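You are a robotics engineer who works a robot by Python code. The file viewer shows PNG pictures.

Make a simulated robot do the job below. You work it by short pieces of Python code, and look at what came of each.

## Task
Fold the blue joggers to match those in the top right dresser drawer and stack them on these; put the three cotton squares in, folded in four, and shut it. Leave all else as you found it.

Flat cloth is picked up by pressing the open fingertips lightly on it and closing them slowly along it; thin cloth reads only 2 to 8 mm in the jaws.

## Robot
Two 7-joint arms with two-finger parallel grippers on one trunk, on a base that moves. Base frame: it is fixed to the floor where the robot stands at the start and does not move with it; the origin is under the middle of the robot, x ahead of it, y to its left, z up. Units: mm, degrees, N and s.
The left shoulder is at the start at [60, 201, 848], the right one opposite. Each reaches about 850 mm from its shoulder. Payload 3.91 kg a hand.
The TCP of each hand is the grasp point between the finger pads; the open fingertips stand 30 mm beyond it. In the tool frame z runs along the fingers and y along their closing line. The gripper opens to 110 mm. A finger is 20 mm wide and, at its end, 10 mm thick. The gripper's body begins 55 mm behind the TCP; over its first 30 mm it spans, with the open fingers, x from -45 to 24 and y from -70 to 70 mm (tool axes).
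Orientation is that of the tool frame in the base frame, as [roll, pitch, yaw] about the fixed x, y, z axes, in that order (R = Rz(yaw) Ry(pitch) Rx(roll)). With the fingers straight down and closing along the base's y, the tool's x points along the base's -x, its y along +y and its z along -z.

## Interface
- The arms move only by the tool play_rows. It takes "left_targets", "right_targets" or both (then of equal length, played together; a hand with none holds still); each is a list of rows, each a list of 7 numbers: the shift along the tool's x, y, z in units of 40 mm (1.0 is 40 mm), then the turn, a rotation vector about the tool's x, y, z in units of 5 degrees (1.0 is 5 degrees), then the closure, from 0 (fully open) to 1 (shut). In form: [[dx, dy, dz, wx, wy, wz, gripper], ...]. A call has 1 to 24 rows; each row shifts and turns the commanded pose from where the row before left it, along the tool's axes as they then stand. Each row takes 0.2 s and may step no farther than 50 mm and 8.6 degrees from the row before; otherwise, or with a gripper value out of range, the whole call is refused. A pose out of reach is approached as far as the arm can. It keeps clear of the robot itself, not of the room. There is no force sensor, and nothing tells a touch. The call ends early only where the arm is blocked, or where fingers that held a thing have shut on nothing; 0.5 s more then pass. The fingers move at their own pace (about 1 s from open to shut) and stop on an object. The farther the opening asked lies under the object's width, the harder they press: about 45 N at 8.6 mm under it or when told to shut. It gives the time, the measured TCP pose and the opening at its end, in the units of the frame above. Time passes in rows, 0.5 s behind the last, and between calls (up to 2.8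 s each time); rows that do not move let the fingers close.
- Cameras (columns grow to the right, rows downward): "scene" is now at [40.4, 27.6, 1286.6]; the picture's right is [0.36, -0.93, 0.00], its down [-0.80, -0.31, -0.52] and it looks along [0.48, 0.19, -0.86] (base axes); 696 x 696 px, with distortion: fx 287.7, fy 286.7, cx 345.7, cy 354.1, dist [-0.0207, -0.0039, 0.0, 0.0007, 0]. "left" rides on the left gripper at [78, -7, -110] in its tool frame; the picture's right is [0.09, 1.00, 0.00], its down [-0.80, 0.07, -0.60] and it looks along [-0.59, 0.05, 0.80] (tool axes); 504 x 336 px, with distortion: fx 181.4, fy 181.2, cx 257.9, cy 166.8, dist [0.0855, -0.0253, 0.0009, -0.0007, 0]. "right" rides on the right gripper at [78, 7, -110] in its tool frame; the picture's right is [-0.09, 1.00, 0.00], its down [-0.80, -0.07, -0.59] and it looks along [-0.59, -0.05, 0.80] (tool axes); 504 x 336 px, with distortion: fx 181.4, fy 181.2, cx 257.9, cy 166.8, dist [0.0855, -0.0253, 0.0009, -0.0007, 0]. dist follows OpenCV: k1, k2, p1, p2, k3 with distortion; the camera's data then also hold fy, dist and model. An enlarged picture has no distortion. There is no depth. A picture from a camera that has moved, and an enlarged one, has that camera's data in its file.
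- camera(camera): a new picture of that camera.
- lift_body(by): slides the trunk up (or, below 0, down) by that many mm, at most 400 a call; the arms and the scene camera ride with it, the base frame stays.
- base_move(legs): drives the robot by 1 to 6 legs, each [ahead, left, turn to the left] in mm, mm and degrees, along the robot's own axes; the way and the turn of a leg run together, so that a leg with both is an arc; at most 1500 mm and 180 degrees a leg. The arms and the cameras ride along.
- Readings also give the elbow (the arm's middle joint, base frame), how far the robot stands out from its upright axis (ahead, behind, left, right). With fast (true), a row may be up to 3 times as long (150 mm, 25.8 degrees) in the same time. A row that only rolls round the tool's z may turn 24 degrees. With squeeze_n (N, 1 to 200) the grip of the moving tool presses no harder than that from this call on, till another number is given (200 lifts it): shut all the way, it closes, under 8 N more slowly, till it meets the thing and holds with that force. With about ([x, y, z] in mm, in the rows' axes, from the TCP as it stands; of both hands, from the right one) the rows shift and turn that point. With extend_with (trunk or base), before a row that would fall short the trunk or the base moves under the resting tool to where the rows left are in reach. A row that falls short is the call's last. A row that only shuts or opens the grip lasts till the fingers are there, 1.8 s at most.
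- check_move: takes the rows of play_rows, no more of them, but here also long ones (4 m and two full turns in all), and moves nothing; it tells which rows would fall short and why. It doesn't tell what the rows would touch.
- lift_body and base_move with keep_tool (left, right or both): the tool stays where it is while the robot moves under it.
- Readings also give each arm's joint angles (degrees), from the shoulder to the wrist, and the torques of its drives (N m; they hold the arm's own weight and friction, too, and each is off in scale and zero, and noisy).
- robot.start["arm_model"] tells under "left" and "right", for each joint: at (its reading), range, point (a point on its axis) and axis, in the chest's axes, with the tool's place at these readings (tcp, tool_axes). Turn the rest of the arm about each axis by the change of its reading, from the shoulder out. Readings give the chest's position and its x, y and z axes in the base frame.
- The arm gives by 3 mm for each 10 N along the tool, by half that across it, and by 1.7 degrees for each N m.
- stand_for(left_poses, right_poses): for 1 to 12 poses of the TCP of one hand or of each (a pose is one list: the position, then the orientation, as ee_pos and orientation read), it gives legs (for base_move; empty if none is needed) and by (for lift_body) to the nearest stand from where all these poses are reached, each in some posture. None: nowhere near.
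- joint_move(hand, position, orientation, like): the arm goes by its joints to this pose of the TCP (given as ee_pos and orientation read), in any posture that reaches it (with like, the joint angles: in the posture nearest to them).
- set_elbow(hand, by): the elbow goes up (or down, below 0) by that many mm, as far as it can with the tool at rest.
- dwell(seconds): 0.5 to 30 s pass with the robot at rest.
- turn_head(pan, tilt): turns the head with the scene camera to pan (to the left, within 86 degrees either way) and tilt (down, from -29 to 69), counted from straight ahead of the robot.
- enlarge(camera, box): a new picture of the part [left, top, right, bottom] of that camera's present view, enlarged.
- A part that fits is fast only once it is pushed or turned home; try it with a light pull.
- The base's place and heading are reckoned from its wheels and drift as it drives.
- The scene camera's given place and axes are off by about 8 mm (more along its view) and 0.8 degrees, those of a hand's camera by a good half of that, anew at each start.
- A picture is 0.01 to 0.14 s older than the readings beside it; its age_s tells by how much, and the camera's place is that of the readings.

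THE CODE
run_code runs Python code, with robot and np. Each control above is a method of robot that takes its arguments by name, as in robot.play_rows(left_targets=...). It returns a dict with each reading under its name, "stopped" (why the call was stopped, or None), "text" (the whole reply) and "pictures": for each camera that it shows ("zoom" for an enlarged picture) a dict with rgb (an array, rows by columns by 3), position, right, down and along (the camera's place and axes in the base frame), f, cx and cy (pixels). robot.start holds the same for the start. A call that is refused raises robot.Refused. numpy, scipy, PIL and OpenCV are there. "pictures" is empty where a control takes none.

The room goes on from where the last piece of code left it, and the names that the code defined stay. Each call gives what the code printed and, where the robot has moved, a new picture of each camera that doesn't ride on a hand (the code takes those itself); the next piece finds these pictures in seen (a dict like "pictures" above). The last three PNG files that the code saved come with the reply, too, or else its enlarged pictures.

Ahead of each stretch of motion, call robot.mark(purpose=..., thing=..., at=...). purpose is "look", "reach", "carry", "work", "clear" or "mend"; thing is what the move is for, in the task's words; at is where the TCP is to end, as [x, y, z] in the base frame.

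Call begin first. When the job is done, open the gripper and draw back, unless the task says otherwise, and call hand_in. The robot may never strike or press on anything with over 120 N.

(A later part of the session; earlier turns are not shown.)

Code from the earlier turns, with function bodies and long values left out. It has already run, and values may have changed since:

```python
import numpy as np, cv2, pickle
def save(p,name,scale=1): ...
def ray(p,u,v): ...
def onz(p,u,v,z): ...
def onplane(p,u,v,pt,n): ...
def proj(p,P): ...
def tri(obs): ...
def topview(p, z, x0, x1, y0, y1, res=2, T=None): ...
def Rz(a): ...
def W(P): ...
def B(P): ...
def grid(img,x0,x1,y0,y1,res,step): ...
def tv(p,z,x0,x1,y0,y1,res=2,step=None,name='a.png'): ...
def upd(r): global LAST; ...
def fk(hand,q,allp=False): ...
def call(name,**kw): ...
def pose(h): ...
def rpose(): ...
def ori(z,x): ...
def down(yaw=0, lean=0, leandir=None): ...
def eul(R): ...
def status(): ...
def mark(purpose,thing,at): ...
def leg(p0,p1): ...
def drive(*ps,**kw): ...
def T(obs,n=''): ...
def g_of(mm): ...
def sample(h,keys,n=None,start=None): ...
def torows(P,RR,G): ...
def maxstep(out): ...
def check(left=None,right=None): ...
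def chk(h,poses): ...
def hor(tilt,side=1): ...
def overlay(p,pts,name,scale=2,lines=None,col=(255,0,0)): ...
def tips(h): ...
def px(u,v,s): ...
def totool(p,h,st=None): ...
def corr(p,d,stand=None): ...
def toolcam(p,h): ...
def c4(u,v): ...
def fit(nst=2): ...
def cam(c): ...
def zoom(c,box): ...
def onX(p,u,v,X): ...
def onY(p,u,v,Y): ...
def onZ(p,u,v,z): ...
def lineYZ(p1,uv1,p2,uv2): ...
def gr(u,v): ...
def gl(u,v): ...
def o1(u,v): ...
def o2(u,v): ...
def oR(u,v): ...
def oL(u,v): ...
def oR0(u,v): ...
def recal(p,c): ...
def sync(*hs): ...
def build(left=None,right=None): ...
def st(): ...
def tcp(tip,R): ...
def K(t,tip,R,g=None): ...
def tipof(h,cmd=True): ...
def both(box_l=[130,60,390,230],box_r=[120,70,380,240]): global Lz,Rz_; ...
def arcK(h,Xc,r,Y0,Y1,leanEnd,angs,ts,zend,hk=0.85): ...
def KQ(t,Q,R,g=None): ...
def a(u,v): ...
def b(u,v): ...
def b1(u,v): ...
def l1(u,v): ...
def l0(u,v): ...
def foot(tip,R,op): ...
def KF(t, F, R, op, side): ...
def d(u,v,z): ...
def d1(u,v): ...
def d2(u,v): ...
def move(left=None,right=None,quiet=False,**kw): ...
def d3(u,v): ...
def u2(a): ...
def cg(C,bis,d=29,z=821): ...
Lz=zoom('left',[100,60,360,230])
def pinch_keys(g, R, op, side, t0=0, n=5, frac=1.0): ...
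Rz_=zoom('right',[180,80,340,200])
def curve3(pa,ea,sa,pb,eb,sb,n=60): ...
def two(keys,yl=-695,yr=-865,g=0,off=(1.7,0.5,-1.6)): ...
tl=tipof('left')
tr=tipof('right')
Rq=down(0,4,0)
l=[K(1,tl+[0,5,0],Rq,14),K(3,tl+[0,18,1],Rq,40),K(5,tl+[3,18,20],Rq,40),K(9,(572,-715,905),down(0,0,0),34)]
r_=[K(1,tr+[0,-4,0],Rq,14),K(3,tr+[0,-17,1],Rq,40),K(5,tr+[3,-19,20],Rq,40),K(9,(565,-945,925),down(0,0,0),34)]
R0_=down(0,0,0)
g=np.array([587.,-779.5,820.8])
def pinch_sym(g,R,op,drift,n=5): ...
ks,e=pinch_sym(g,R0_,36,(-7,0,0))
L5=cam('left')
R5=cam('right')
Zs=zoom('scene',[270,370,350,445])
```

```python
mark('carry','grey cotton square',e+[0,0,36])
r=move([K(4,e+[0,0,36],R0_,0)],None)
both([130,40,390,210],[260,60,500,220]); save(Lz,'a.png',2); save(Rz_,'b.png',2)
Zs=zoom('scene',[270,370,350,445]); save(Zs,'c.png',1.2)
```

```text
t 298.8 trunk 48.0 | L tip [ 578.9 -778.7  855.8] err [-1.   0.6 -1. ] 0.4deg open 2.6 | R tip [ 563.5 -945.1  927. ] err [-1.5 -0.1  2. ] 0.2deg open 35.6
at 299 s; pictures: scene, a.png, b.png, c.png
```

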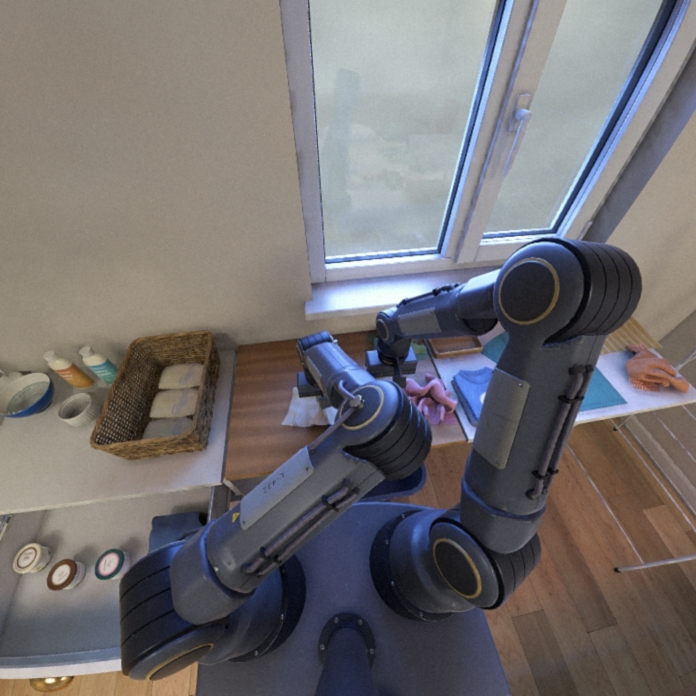

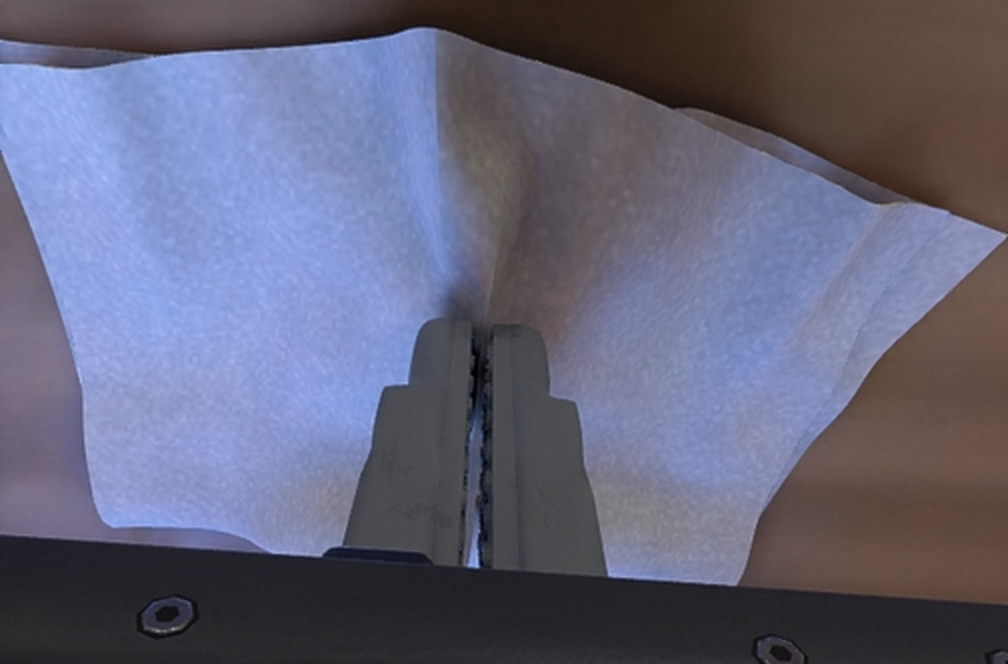

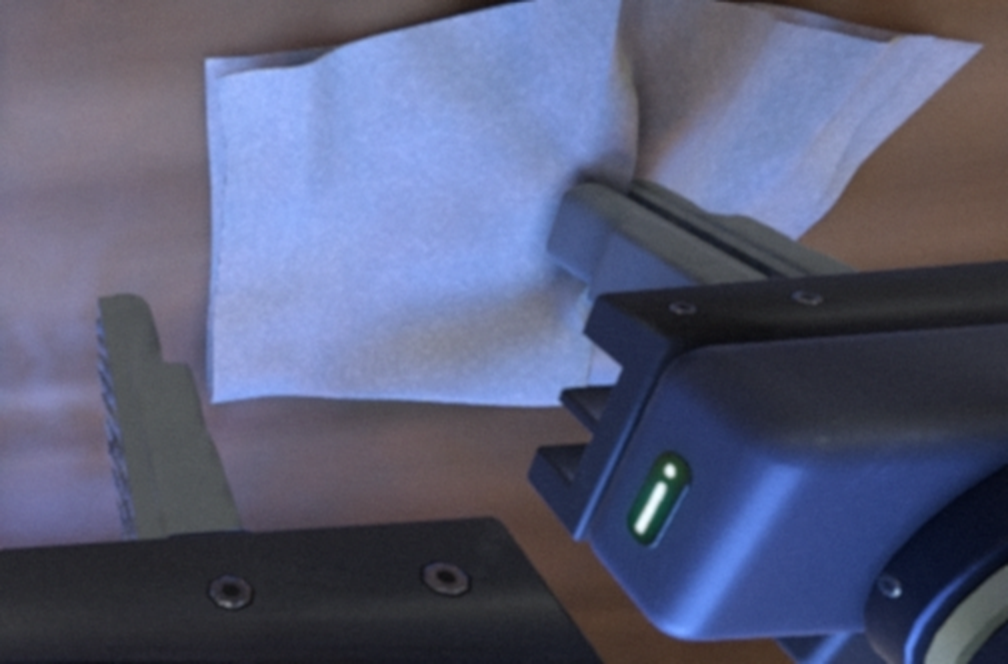

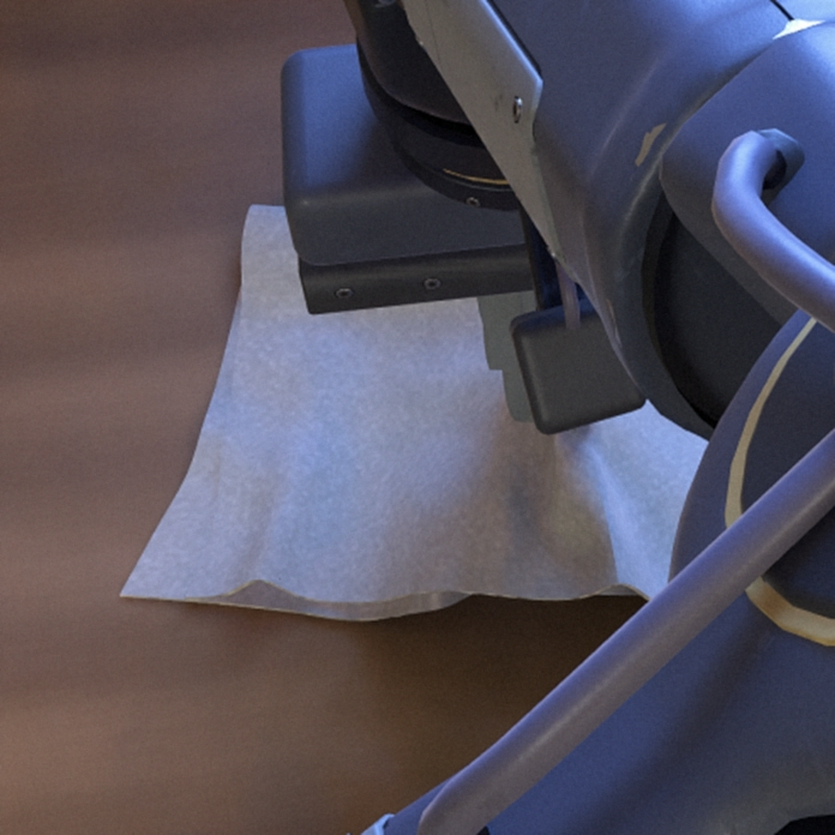

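```python
mark('carry','grey cotton square',e+[0,0,72])
r=move([K(4,e+[0,0,72],R0_,0)],None)
both([130,40,390,210],[260,60,500,220]); save(Lz,'a.png',2); save(Rz_,'b.png',2)
Zs=zoom('scene',[270,370,350,445]); save(Zs,'c.png',1.2)
```

```text
t 299.9 trunk 48.0 | L tip [ 578.9 -779.1  892.1] err [-1.   0.2 -0.7] 0.3deg open 2.6 | R tip [ 563.4 -945.2  927. ] err [-1.6 -0.2  2. ] 0.2deg open 35.6
at 300 s; pictures: scene, a.png, b.png, c.png
```

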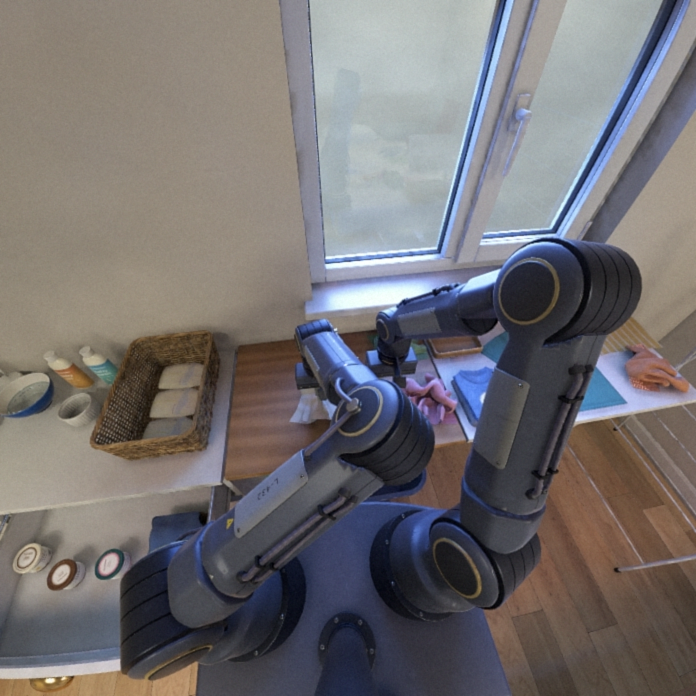

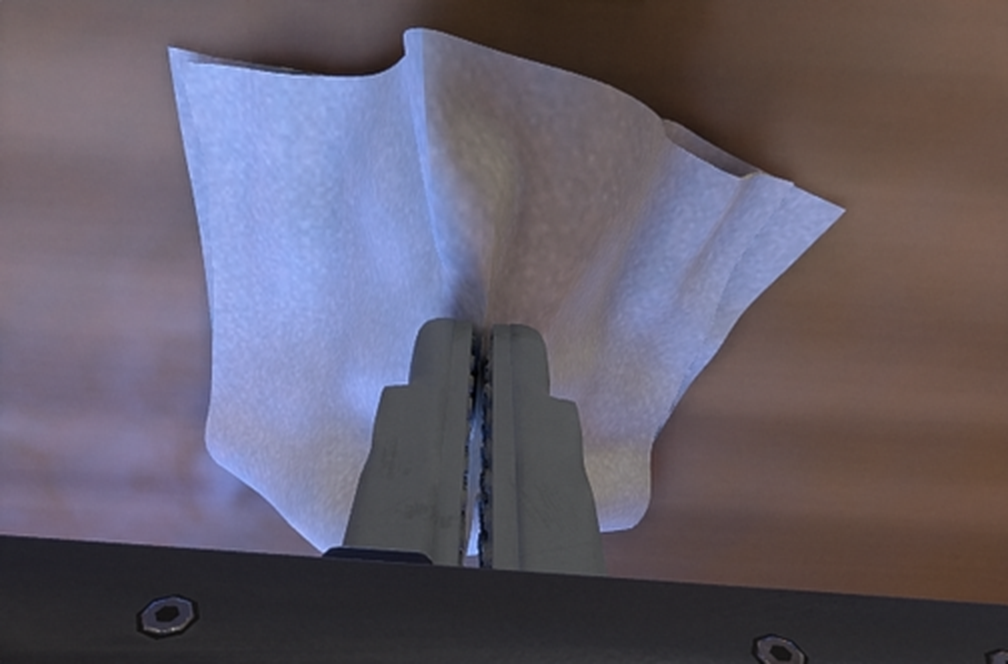

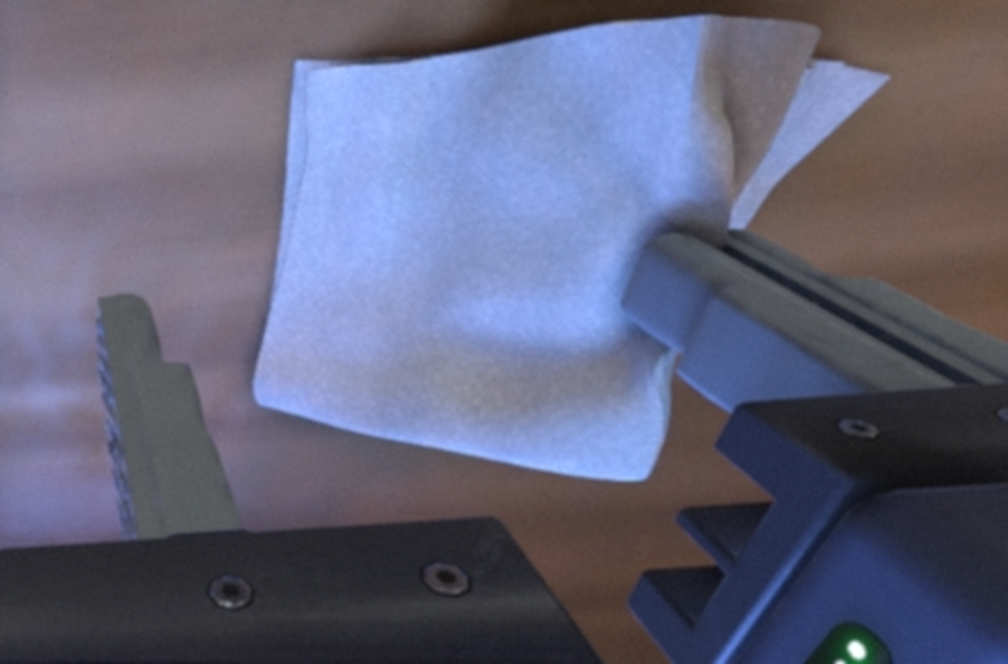

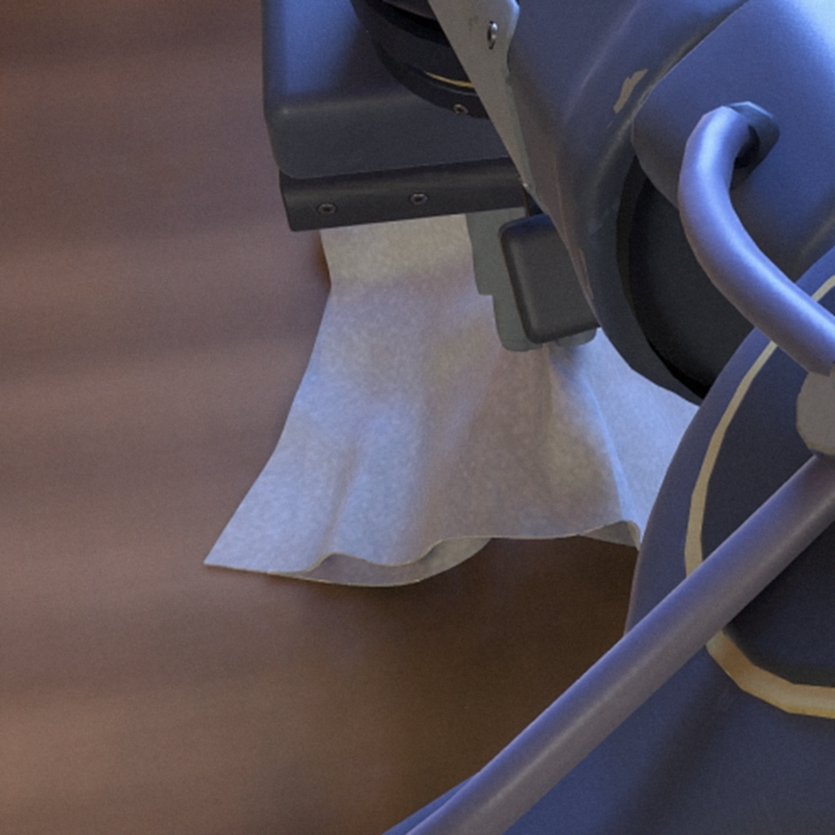

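```python
mark('carry','grey cotton square',(570,-765,975))
r=move([K(6,(570,-765,975),R0_,0)],None)
both([150,60,370,210],[260,40,500,220]); save(Lz,'a.png',2); save(Rz_,'b.png',2)
Zs=zoom('scene',[265,350,345,425]); save(Zs,'c.png',1.2)
```

```text
t 301.6 trunk 48.0 | L tip [ 569.5 -764.4  974.1] err [-0.5  0.5 -0.9] 0.4deg open 2.6 | R tip [ 563.4 -945.1  927. ] err [-1.6 -0.1  2. ] 0.2deg open 35.6
at 303 s; pictures: scene, a.png, b.png, c.png
```

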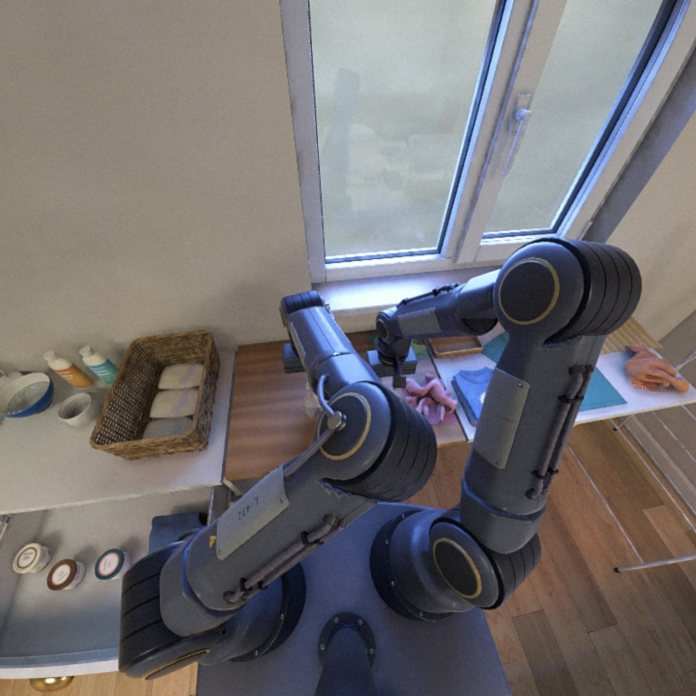

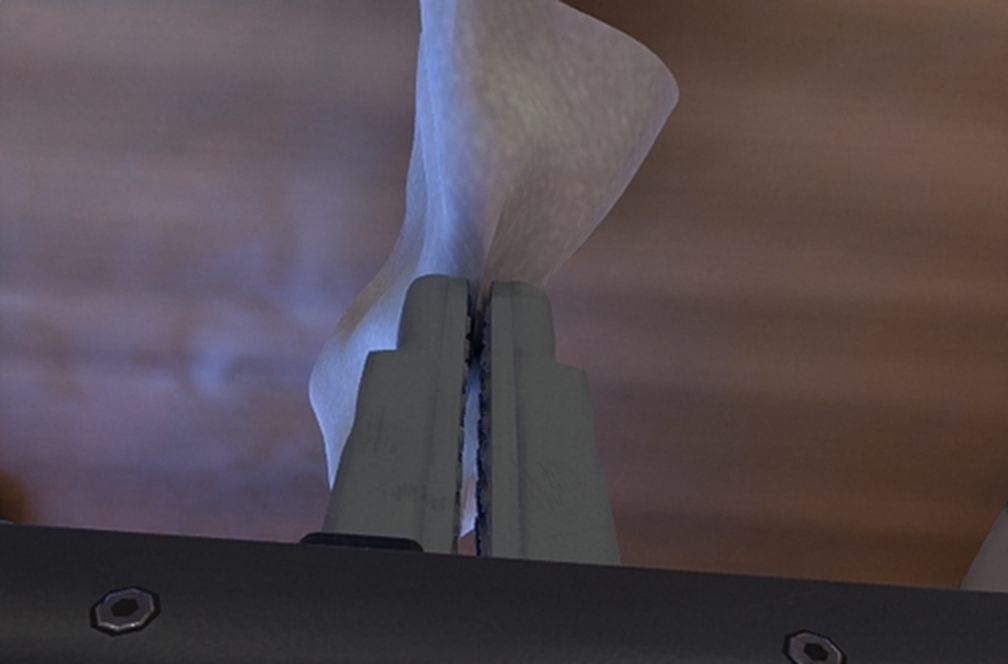

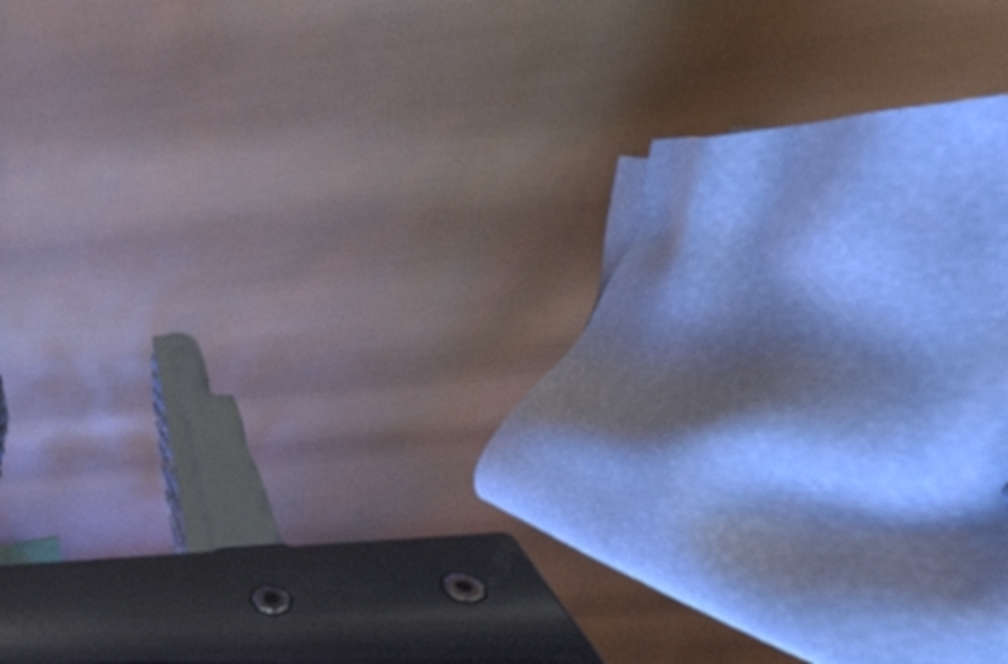

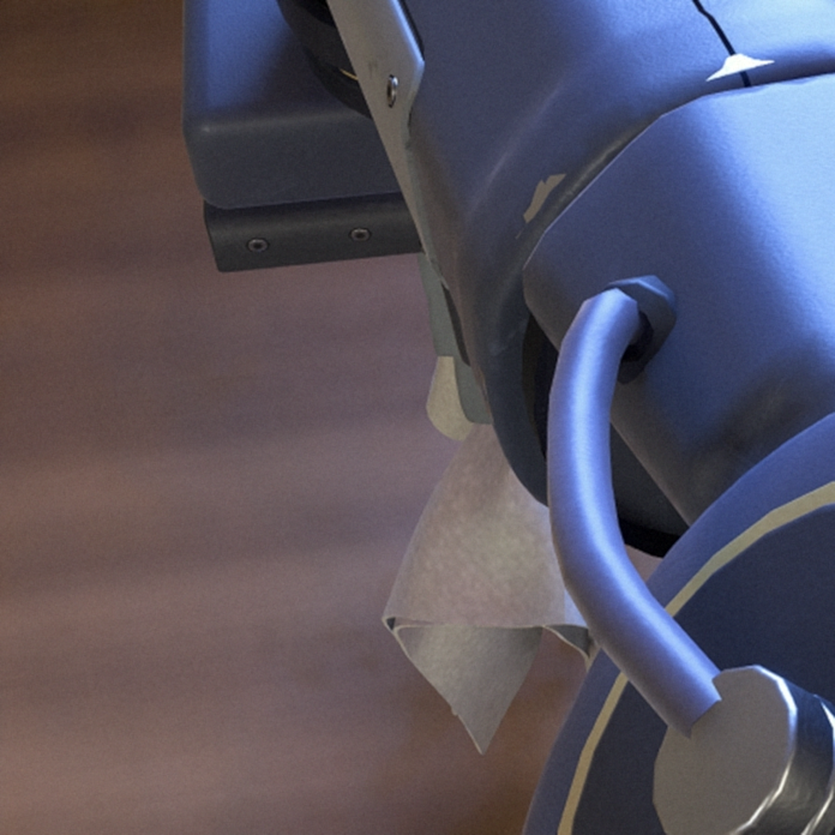

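```python
mark('work','grey cotton square',(570,-610,838))
l=[K(2,(570,-760,945),down(0,2,-90),0),K(6,(570,-700,890),down(0,14,-90),0),K(10,(570,-645,850),down(0,26,-90),0),K(13,(570,-620,838),down(0,30,-90),0)]
c=check(l,None)
if 'every row' in c['text']:
    r=move(l,None)
    L5=cam('left');R5=cam('right'); save(L5,'a.png',2)
    Rz_=zoom('right',[320,60,480,200]); save(Rz_,'b.png',2)
    Zs=zoom('scene',[245,365,335,445]); save(Zs,'c.png',1.2)
```

```text
{'left': (np.float64(24.6), np.float64(3.5))}
every row is in reach
t 305.6 trunk 48.0 | L tip [ 569.6 -618.8  837.8] err [-0.4  1.2 -0.2] 0.2deg open 2.3 | R tip [ 563.4 -944.4  927.1] err [-1.6  0.6  2.1] 0.2deg open 35.6
at 306 s; pictures: scene, a.png, b.png, c.png
```

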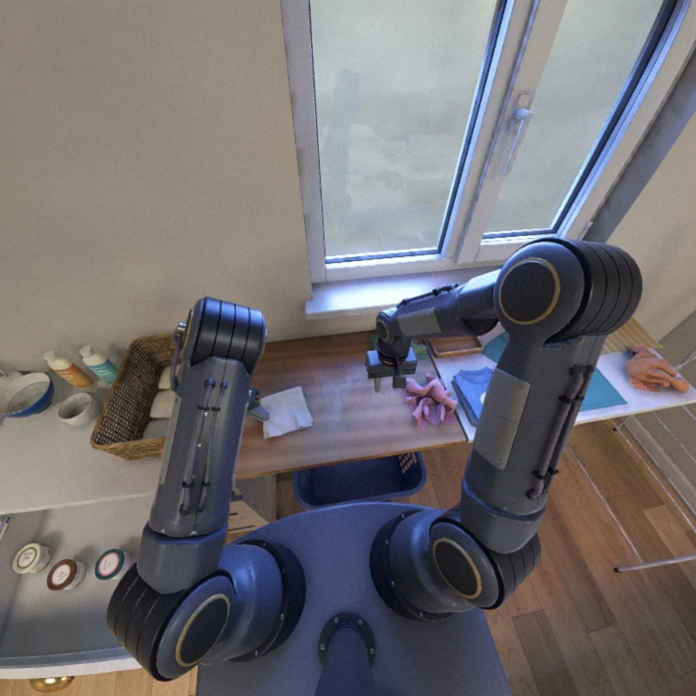

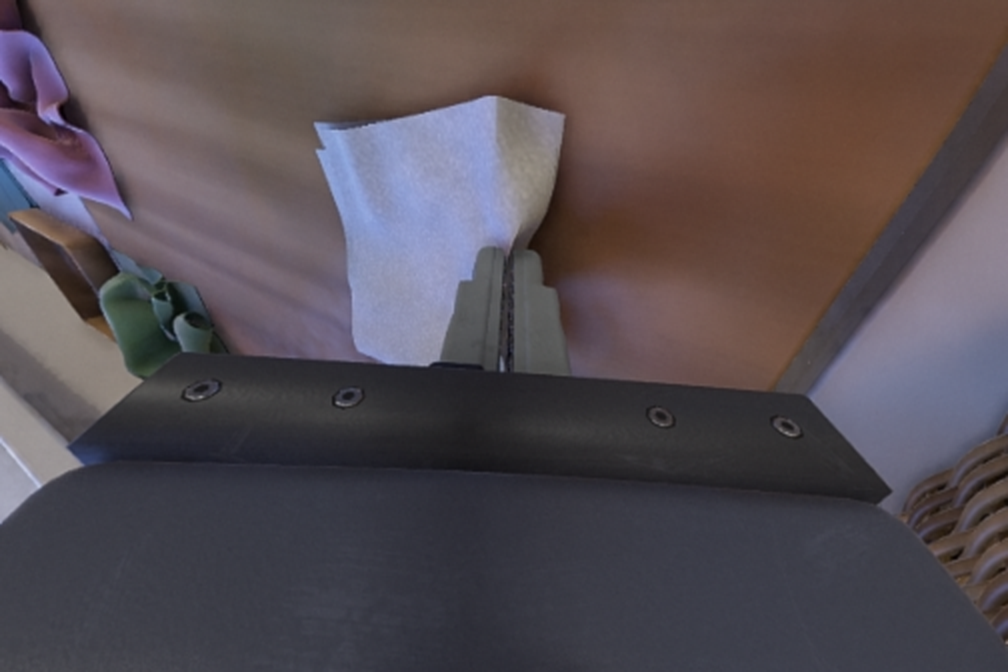

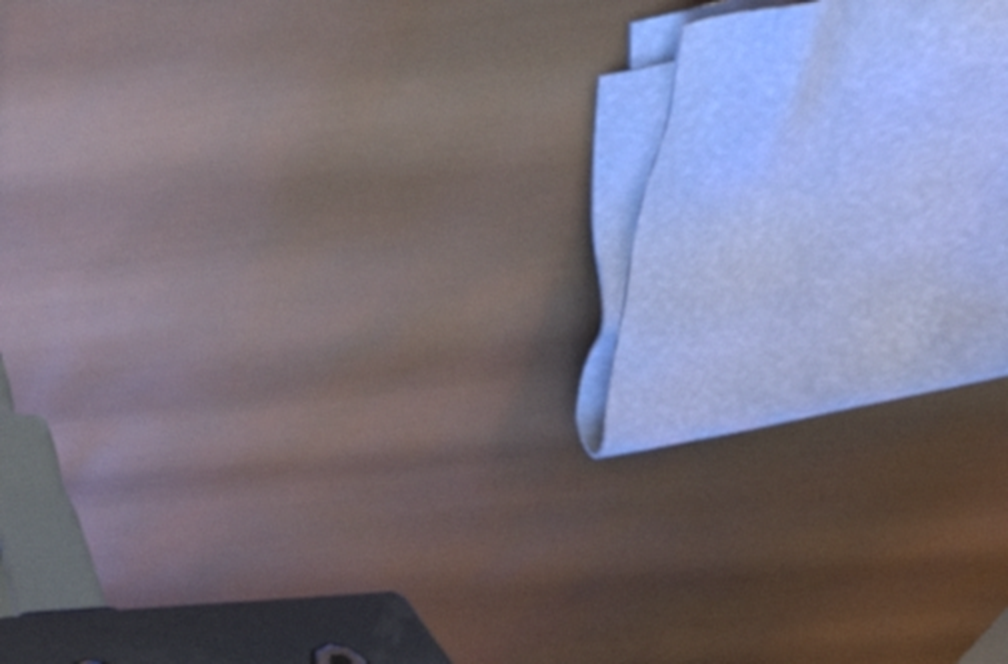

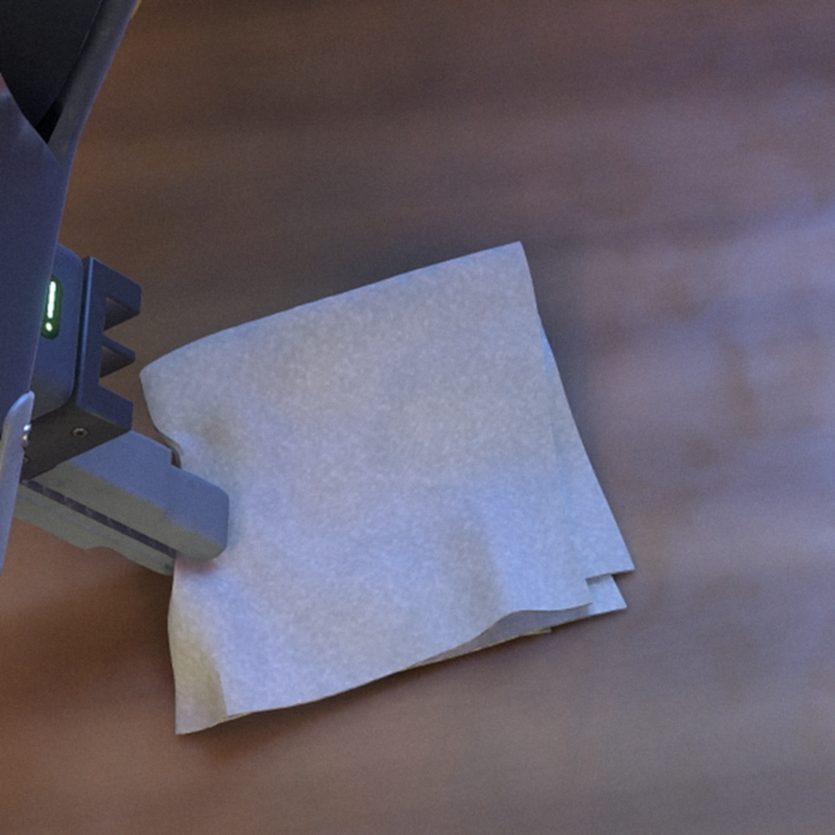

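```python
tv(Zs,828,480,680,-780,-580,0.3,20,'a.png'); status()
s=1.2
for n,(u,v,z) in dict(farL=(140,372,845),farR=(521,242,835),nearR1=(634,570,824),nearR2=(626,608,823),nearR0=(591,604,826),nearL=(177,734,835)).items(): print(n,onZ(Zs,*px(u,v,s),z))
T([(Zs,*px(177,734,s)),(L5,*px(565,114,2))],'nearL'); T([(Zs,*px(521,242,s)),(Rz_,*px(600,455,2))],'farR')
```

```text
t 305.6 robot [ 125.  -780.     1.7] trunk [-542.0, 48.0] out [500.0, 290.0, 330.0, 310.0]
  left [ 569.6 -603.8  863.8] z [-0.0, -0.5, -0.87] x [-1.0, 0.0, -0.0] open 2.3 q [-29.9, 65.7, -60.1, 104.6, -105.5, -66.4, 113.9] elb [ 450.6 -664.  1281. ]
  right [ 563.4 -944.4  957.1] z [-0.0, -0.0, -1.0] x [-1.0, 0.0, 0.0] open 35.6 q [-18.2, 31.0, -14.4, 109.4, -18.4, 43.8, 21.3] elb [  359.1 -1021.9  1388. ]
farL [ 625.7 -600.   845. ]
farR [ 664.3 -717.3  835. ]
nearR1 [ 549.2 -746.   824. ]
nearR2 [ 537.7 -742.8  823. ]
nearR0 [ 538.9 -732.8  826. ]
nearL [ 510.4 -614.6  835. ]
nearL [ 516.2 -611.6  822.6] [0. 0.]
farR [ 659.2 -717.8  840.2] [1.3 1.3]
at 306 s; pictures: a.png
```

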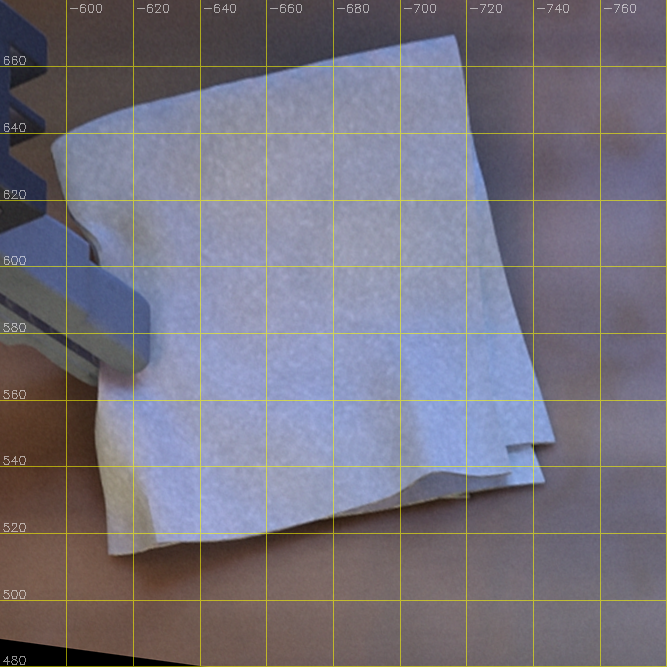

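```python
l=[K(3,(570,-655,880),down(0,18,-90),0),K(7,(555,-680,975),down(10,4,-90),0),K(14,(420,-540,995),down(60,0,0),0),K(21,(290,-320,950),down(115,0,0),0),K(29,(198,-125,800),down(172,0,0),0)]
try:
    c=check(l,None)
except Exception as ex: print('ERR',ex)
chk('left',[((195,-115,730),down(172,0,0)),((188,-222,616),down(172,20,90))])
```

```text
{'left': (np.float64(40.3), np.float64(8.8))}
ERR the rows must be a list of 1 to 24 entries
left hand would fall short: row 1, 2 (row 1: joint 7 at its end (1 is at the shoulder); short by 136.0 mm and 38.0 degrees; another posture of the arm reaches the last pose; with extend_with the robot looks for a place from which the rows are in reach)
at 306 s; pictures: scene
```

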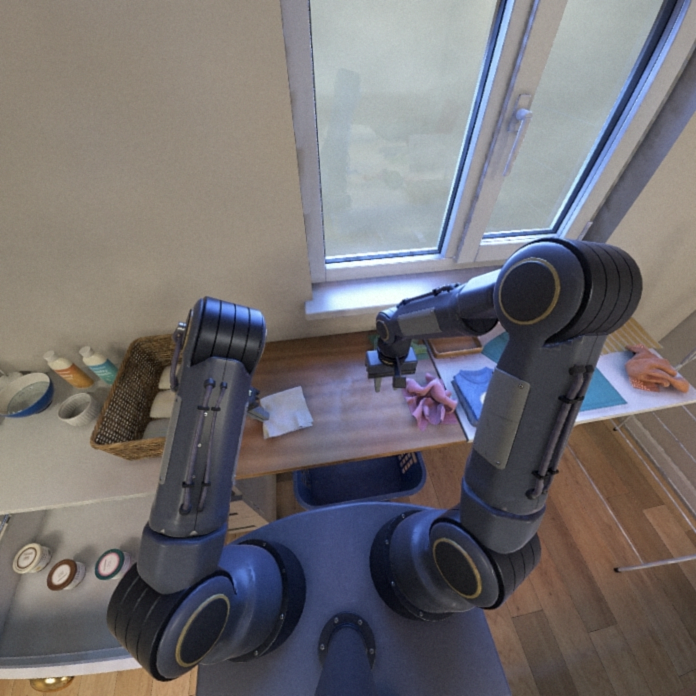

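```python
def path(y1,y2,y3,yl):
    return [((570,-655,880),down(0,18,-90)),((555,-680,975),down(y1/6,4,-90)),((420,-540,995),down(y1,0,0)),((290,-320,950),down(y2,0,0)),((198,-125,800),down(y3,0,0)),((195,-115,730),down(y3,0,0)),((188,-222,616),down(y3,20,yl))]
for a_ in [(60,115,172,90),(30,90,172,90),(30,60,90,90),(0,0,0,90),(-60,-120,-188,90)]:
    print(a_); chk('left',path(*a_))
```

```text
(60, 115, 172, 90)
left hand would fall short: row 5, 6, 7 (row 5: joint 7 at its end (1 is at the shoulder); short by 179.0 mm and 40.0 degrees; another posture of the arm reaches the last pose; with extend_with the robot looks for a place from which the rows are in reach)
(30, 90, 172, 90)
left hand would fall short: row 5, 6, 7 (row 5: joint 7 at its end (1 is at the shoulder); short by 127.0 mm and 40.0 degrees; another posture of the arm reaches the last pose; with extend_with the robot looks for a place from which the rows are in reach)
(30, 60, 90, 90)
every row is in reach
(0, 0, 0, 90)
every row is in reach
(-60, -120, -188, 90)
every row is in reach
at 306 s; pictures: scene
```

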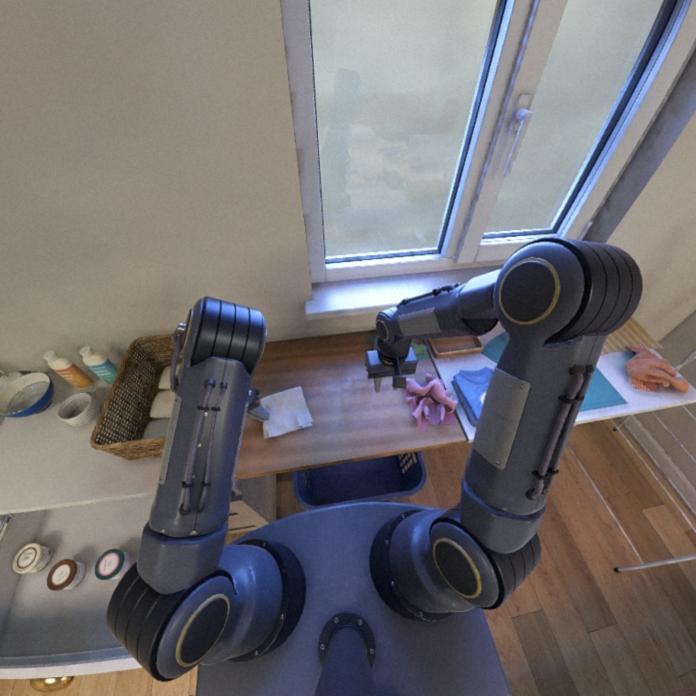

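```python
l=[K(3,(570,-655,880),down(0,18,-90),0),K(7,(555,-680,975),down(-10,4,-90),0),K(14,(420,-540,995),down(-65,0,0),0),K(22,(285,-320,955),down(-128,0,0),0),K(31,(198,-125,800),down(-187,0,0),0)]
mark('carry','grey cotton square',(198,-125,800))
r=move(l,None)
status()
L5=cam('left'); save(L5,'a.png',2)
```

```text
t 313.8 trunk 48.0 | L tip [ 199.6 -123.   799.8] err [ 1.4  1.9 -0.2] 0.4deg open 2.3 | R tip [ 563.2 -943.8  927.4] err [-1.8  1.3  2.4] 0.2deg open 35.6 
t 313.8 robot [ 125.  -780.     1.7] trunk [-542.0, 48.0] out [490.0, 290.0, 710.0, 310.0]
  left [ 199.4 -123.1  829.8] z [0.01, 0.0, -1.0] x [0.99, -0.12, 0.01] open 2.3 q [56.6, 42.3, -44.7, 91.1, -136.0, -42.0, -126.3] elb [ 297.4 -308.3 1268. ]
  right [ 563.2 -943.7  957.4] z [-0.0, -0.0, -1.0] x [-1.0, 0.0, -0.0] open 35.6 q [-18.0, 31.2, -14.4, 109.3, -18.4, 43.8, 21.1] elb [  360.5 -1021.8  1388. ]
at 314 s; pictures: scene, a.png
```

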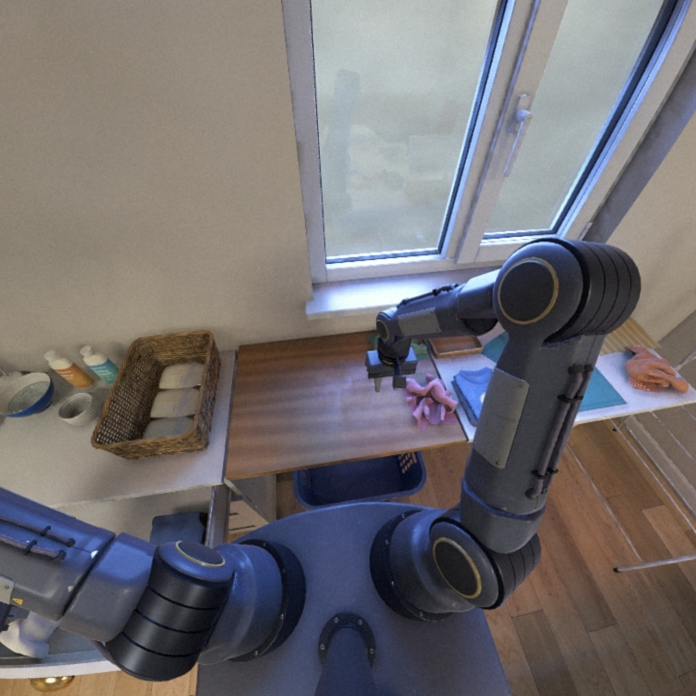

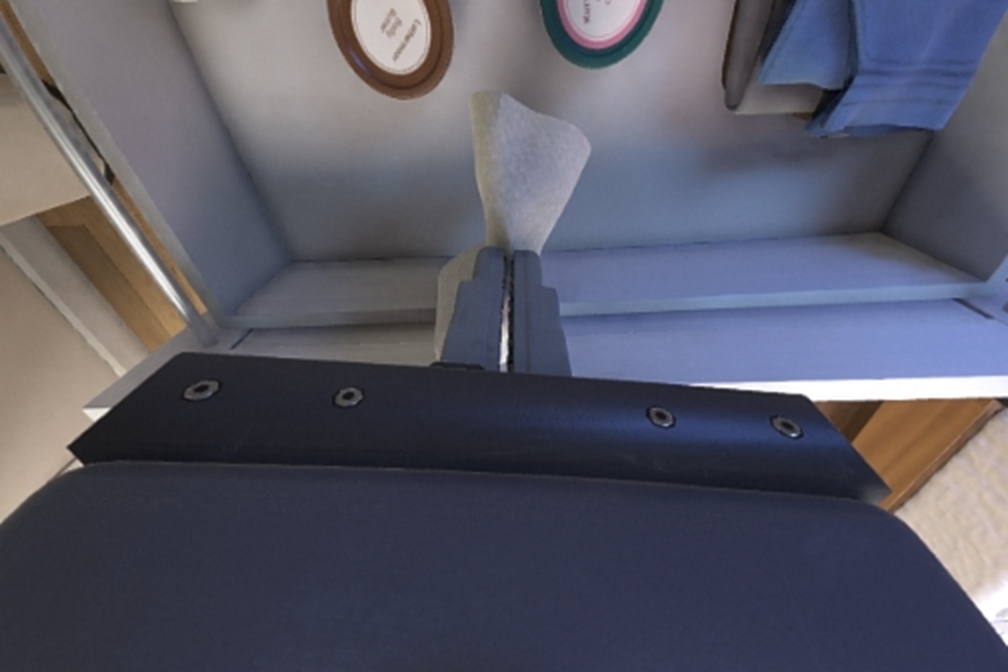

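```python
for u,v in [(292,262),(560,251),(880,233)]: print(onZ(L5,*px(u,v,2),598))
print('jars',onZ(L5,*px(405,99,2),650),onZ(L5,*px(590,68,2),650))
print('stack',onZ(L5,*px(733,112,2),625),onZ(L5,*px(812,132,2),645))
Zs=zoom('scene',[0,590,106,696]); save(Zs,'a.png',1.2)
tv(L5,598,60,340,-480,120,0.7,20,'b.png')
```

```text
[112.6  93.9 598. ]
[ 119.7 -167.   598. ]
[ 126.2 -454.   598. ]
jars [247.  -56.6 650. ] [ 259.9 -173.1  650. ]
stack [ 230.5 -279.5  625. ] [ 218.8 -325.4  645. ]
at 314 s; pictures: a.png, b.png
```

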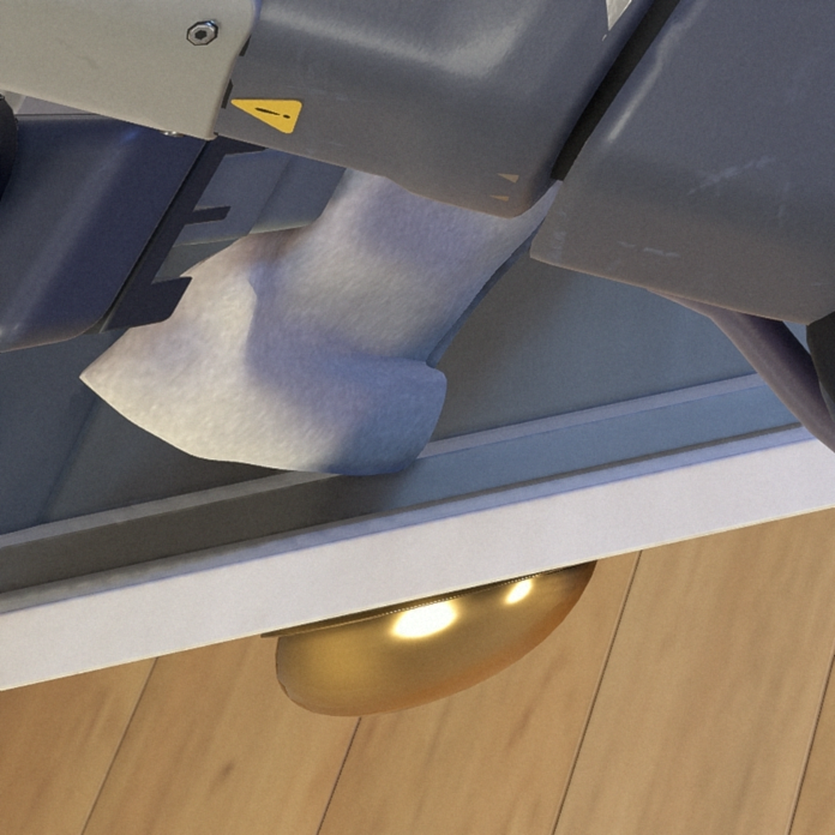

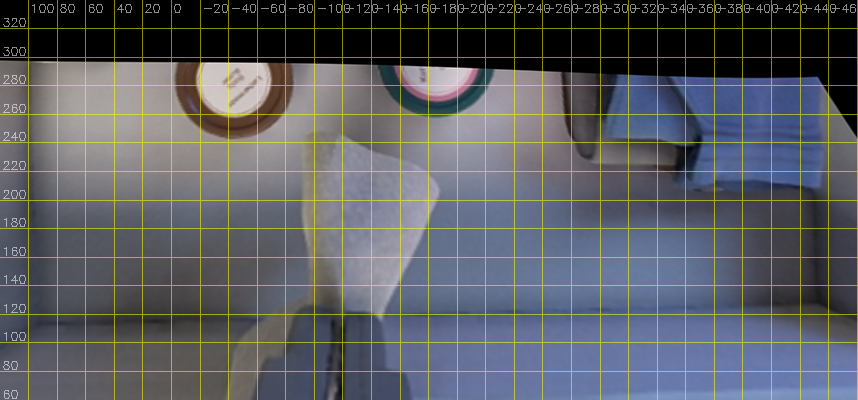

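```python
Y_=-189
l=[K(4,(205,-88,735),down(Y_,0,90),0),K(5,(205,-92,718),down(Y_,3,90),0),K(9,(200,-150,668),down(Y_,13,90),0),K(13,(194,-205,628),down(Y_,22,90),0),K(16,(191,-230,615),down(Y_,25,90),0)]
c=check(l,None)
if 'every row' in c['text']:
    mark('carry','grey cotton square',(191,-230,615))
    r=move(l,None)
    L5=cam('left'); save(L5,'a.png',2)
    tv(L5,606,100,300,-300,-60,0.35,20,'b.png')
```

```text
{'left': (np.float64(22.3), np.float64(3.0))}
every row is in reach
t 317.8 trunk 48.0 | L tip [ 191.6 -228.6  615.1] err [0.5 1.4 0.1] 0.3deg open 2.3 | R tip [ 563.  -943.7  927.8] err [-2.   1.3  2.8] 0.2deg open 35.6
at 318 s; pictures: scene, a.png, b.png
```

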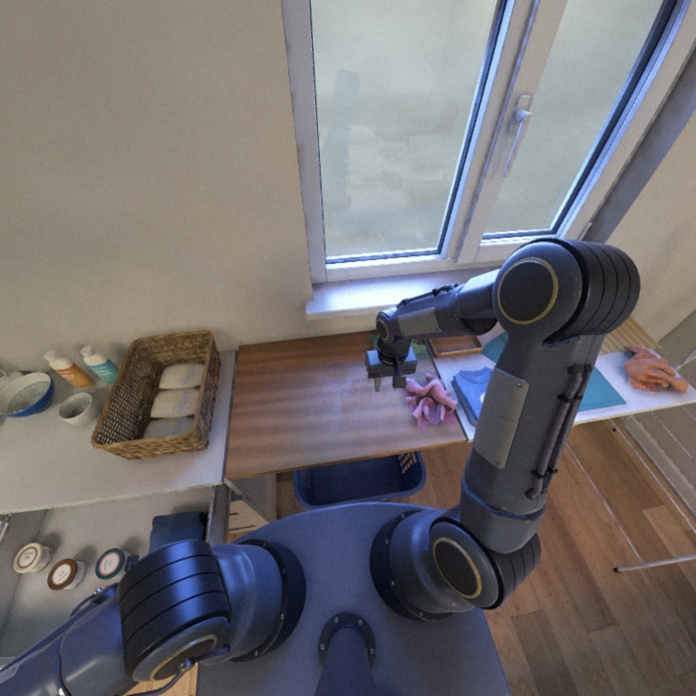

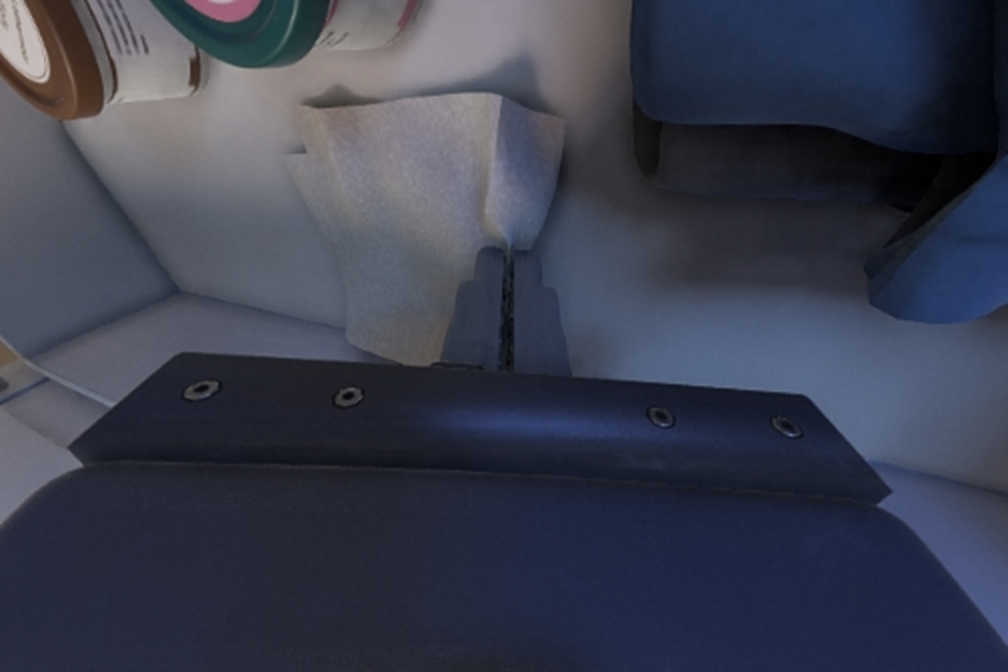

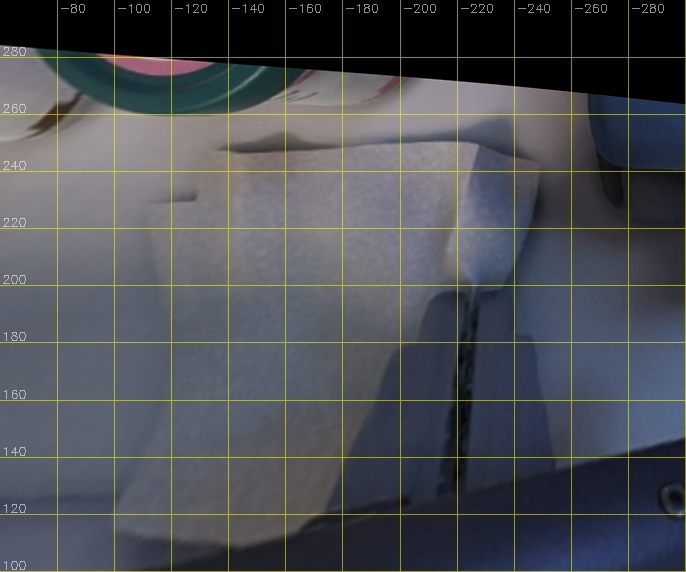

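```python
Rl=down(Y_,25,90); t=tipof('left')
mark('clear','grey cotton square',(215,-215,800))
r=move([K(1,t+[0,-1.5,0.5],Rl,14),K(2,t+[0,-3,1],Rl,28),K(5,t+[0,-22,28],Rl,30),K(9,(200,-235,720),down(Y_,12,90),30),K(12,(215,-215,800),down(Y_,3,90),30)],None)
L5=cam('left'); Lz=zoom('left',[140,20,300,150]); save(Lz,'a.png',2)
tv(Lz,606,100,300,-300,-60,0.35,20,'b.png'); status()
```

```text
t 321.2 trunk 48.0 | L tip [ 215.9 -213.2  799.5] err [ 0.8  1.8 -0.5] 0.3deg open 28.3 | R tip [ 563.2 -943.7  927.6] err [-1.8  1.3  2.6] 0.2deg open 35.6 
t 321.2 robot [ 125.  -780.     1.7] trunk [-542.0, 48.0] out [490.0, 290.0, 620.0, 310.0]
  left [ 215.8 -214.7  829.5] z [0.0, 0.05, -1.0] x [0.99, -0.16, -0.0] open 28.3 q [50.6, 33.2, -41.0, 113.6, -129.3, -24.1, -137.3] elb [ 291.  -340.8 1315. ]
  right [ 563.2 -943.7  957.6] z [-0.0, -0.0, -1.0] x [-1.0, 0.0, -0.0] open 35.6 q [-18.0, 31.2, -14.4, 109.3, -18.4, 43.8, 21.1] elb [  360.5 -1021.8  1388. ]
at 321 s; pictures: scene, a.png, b.png
```

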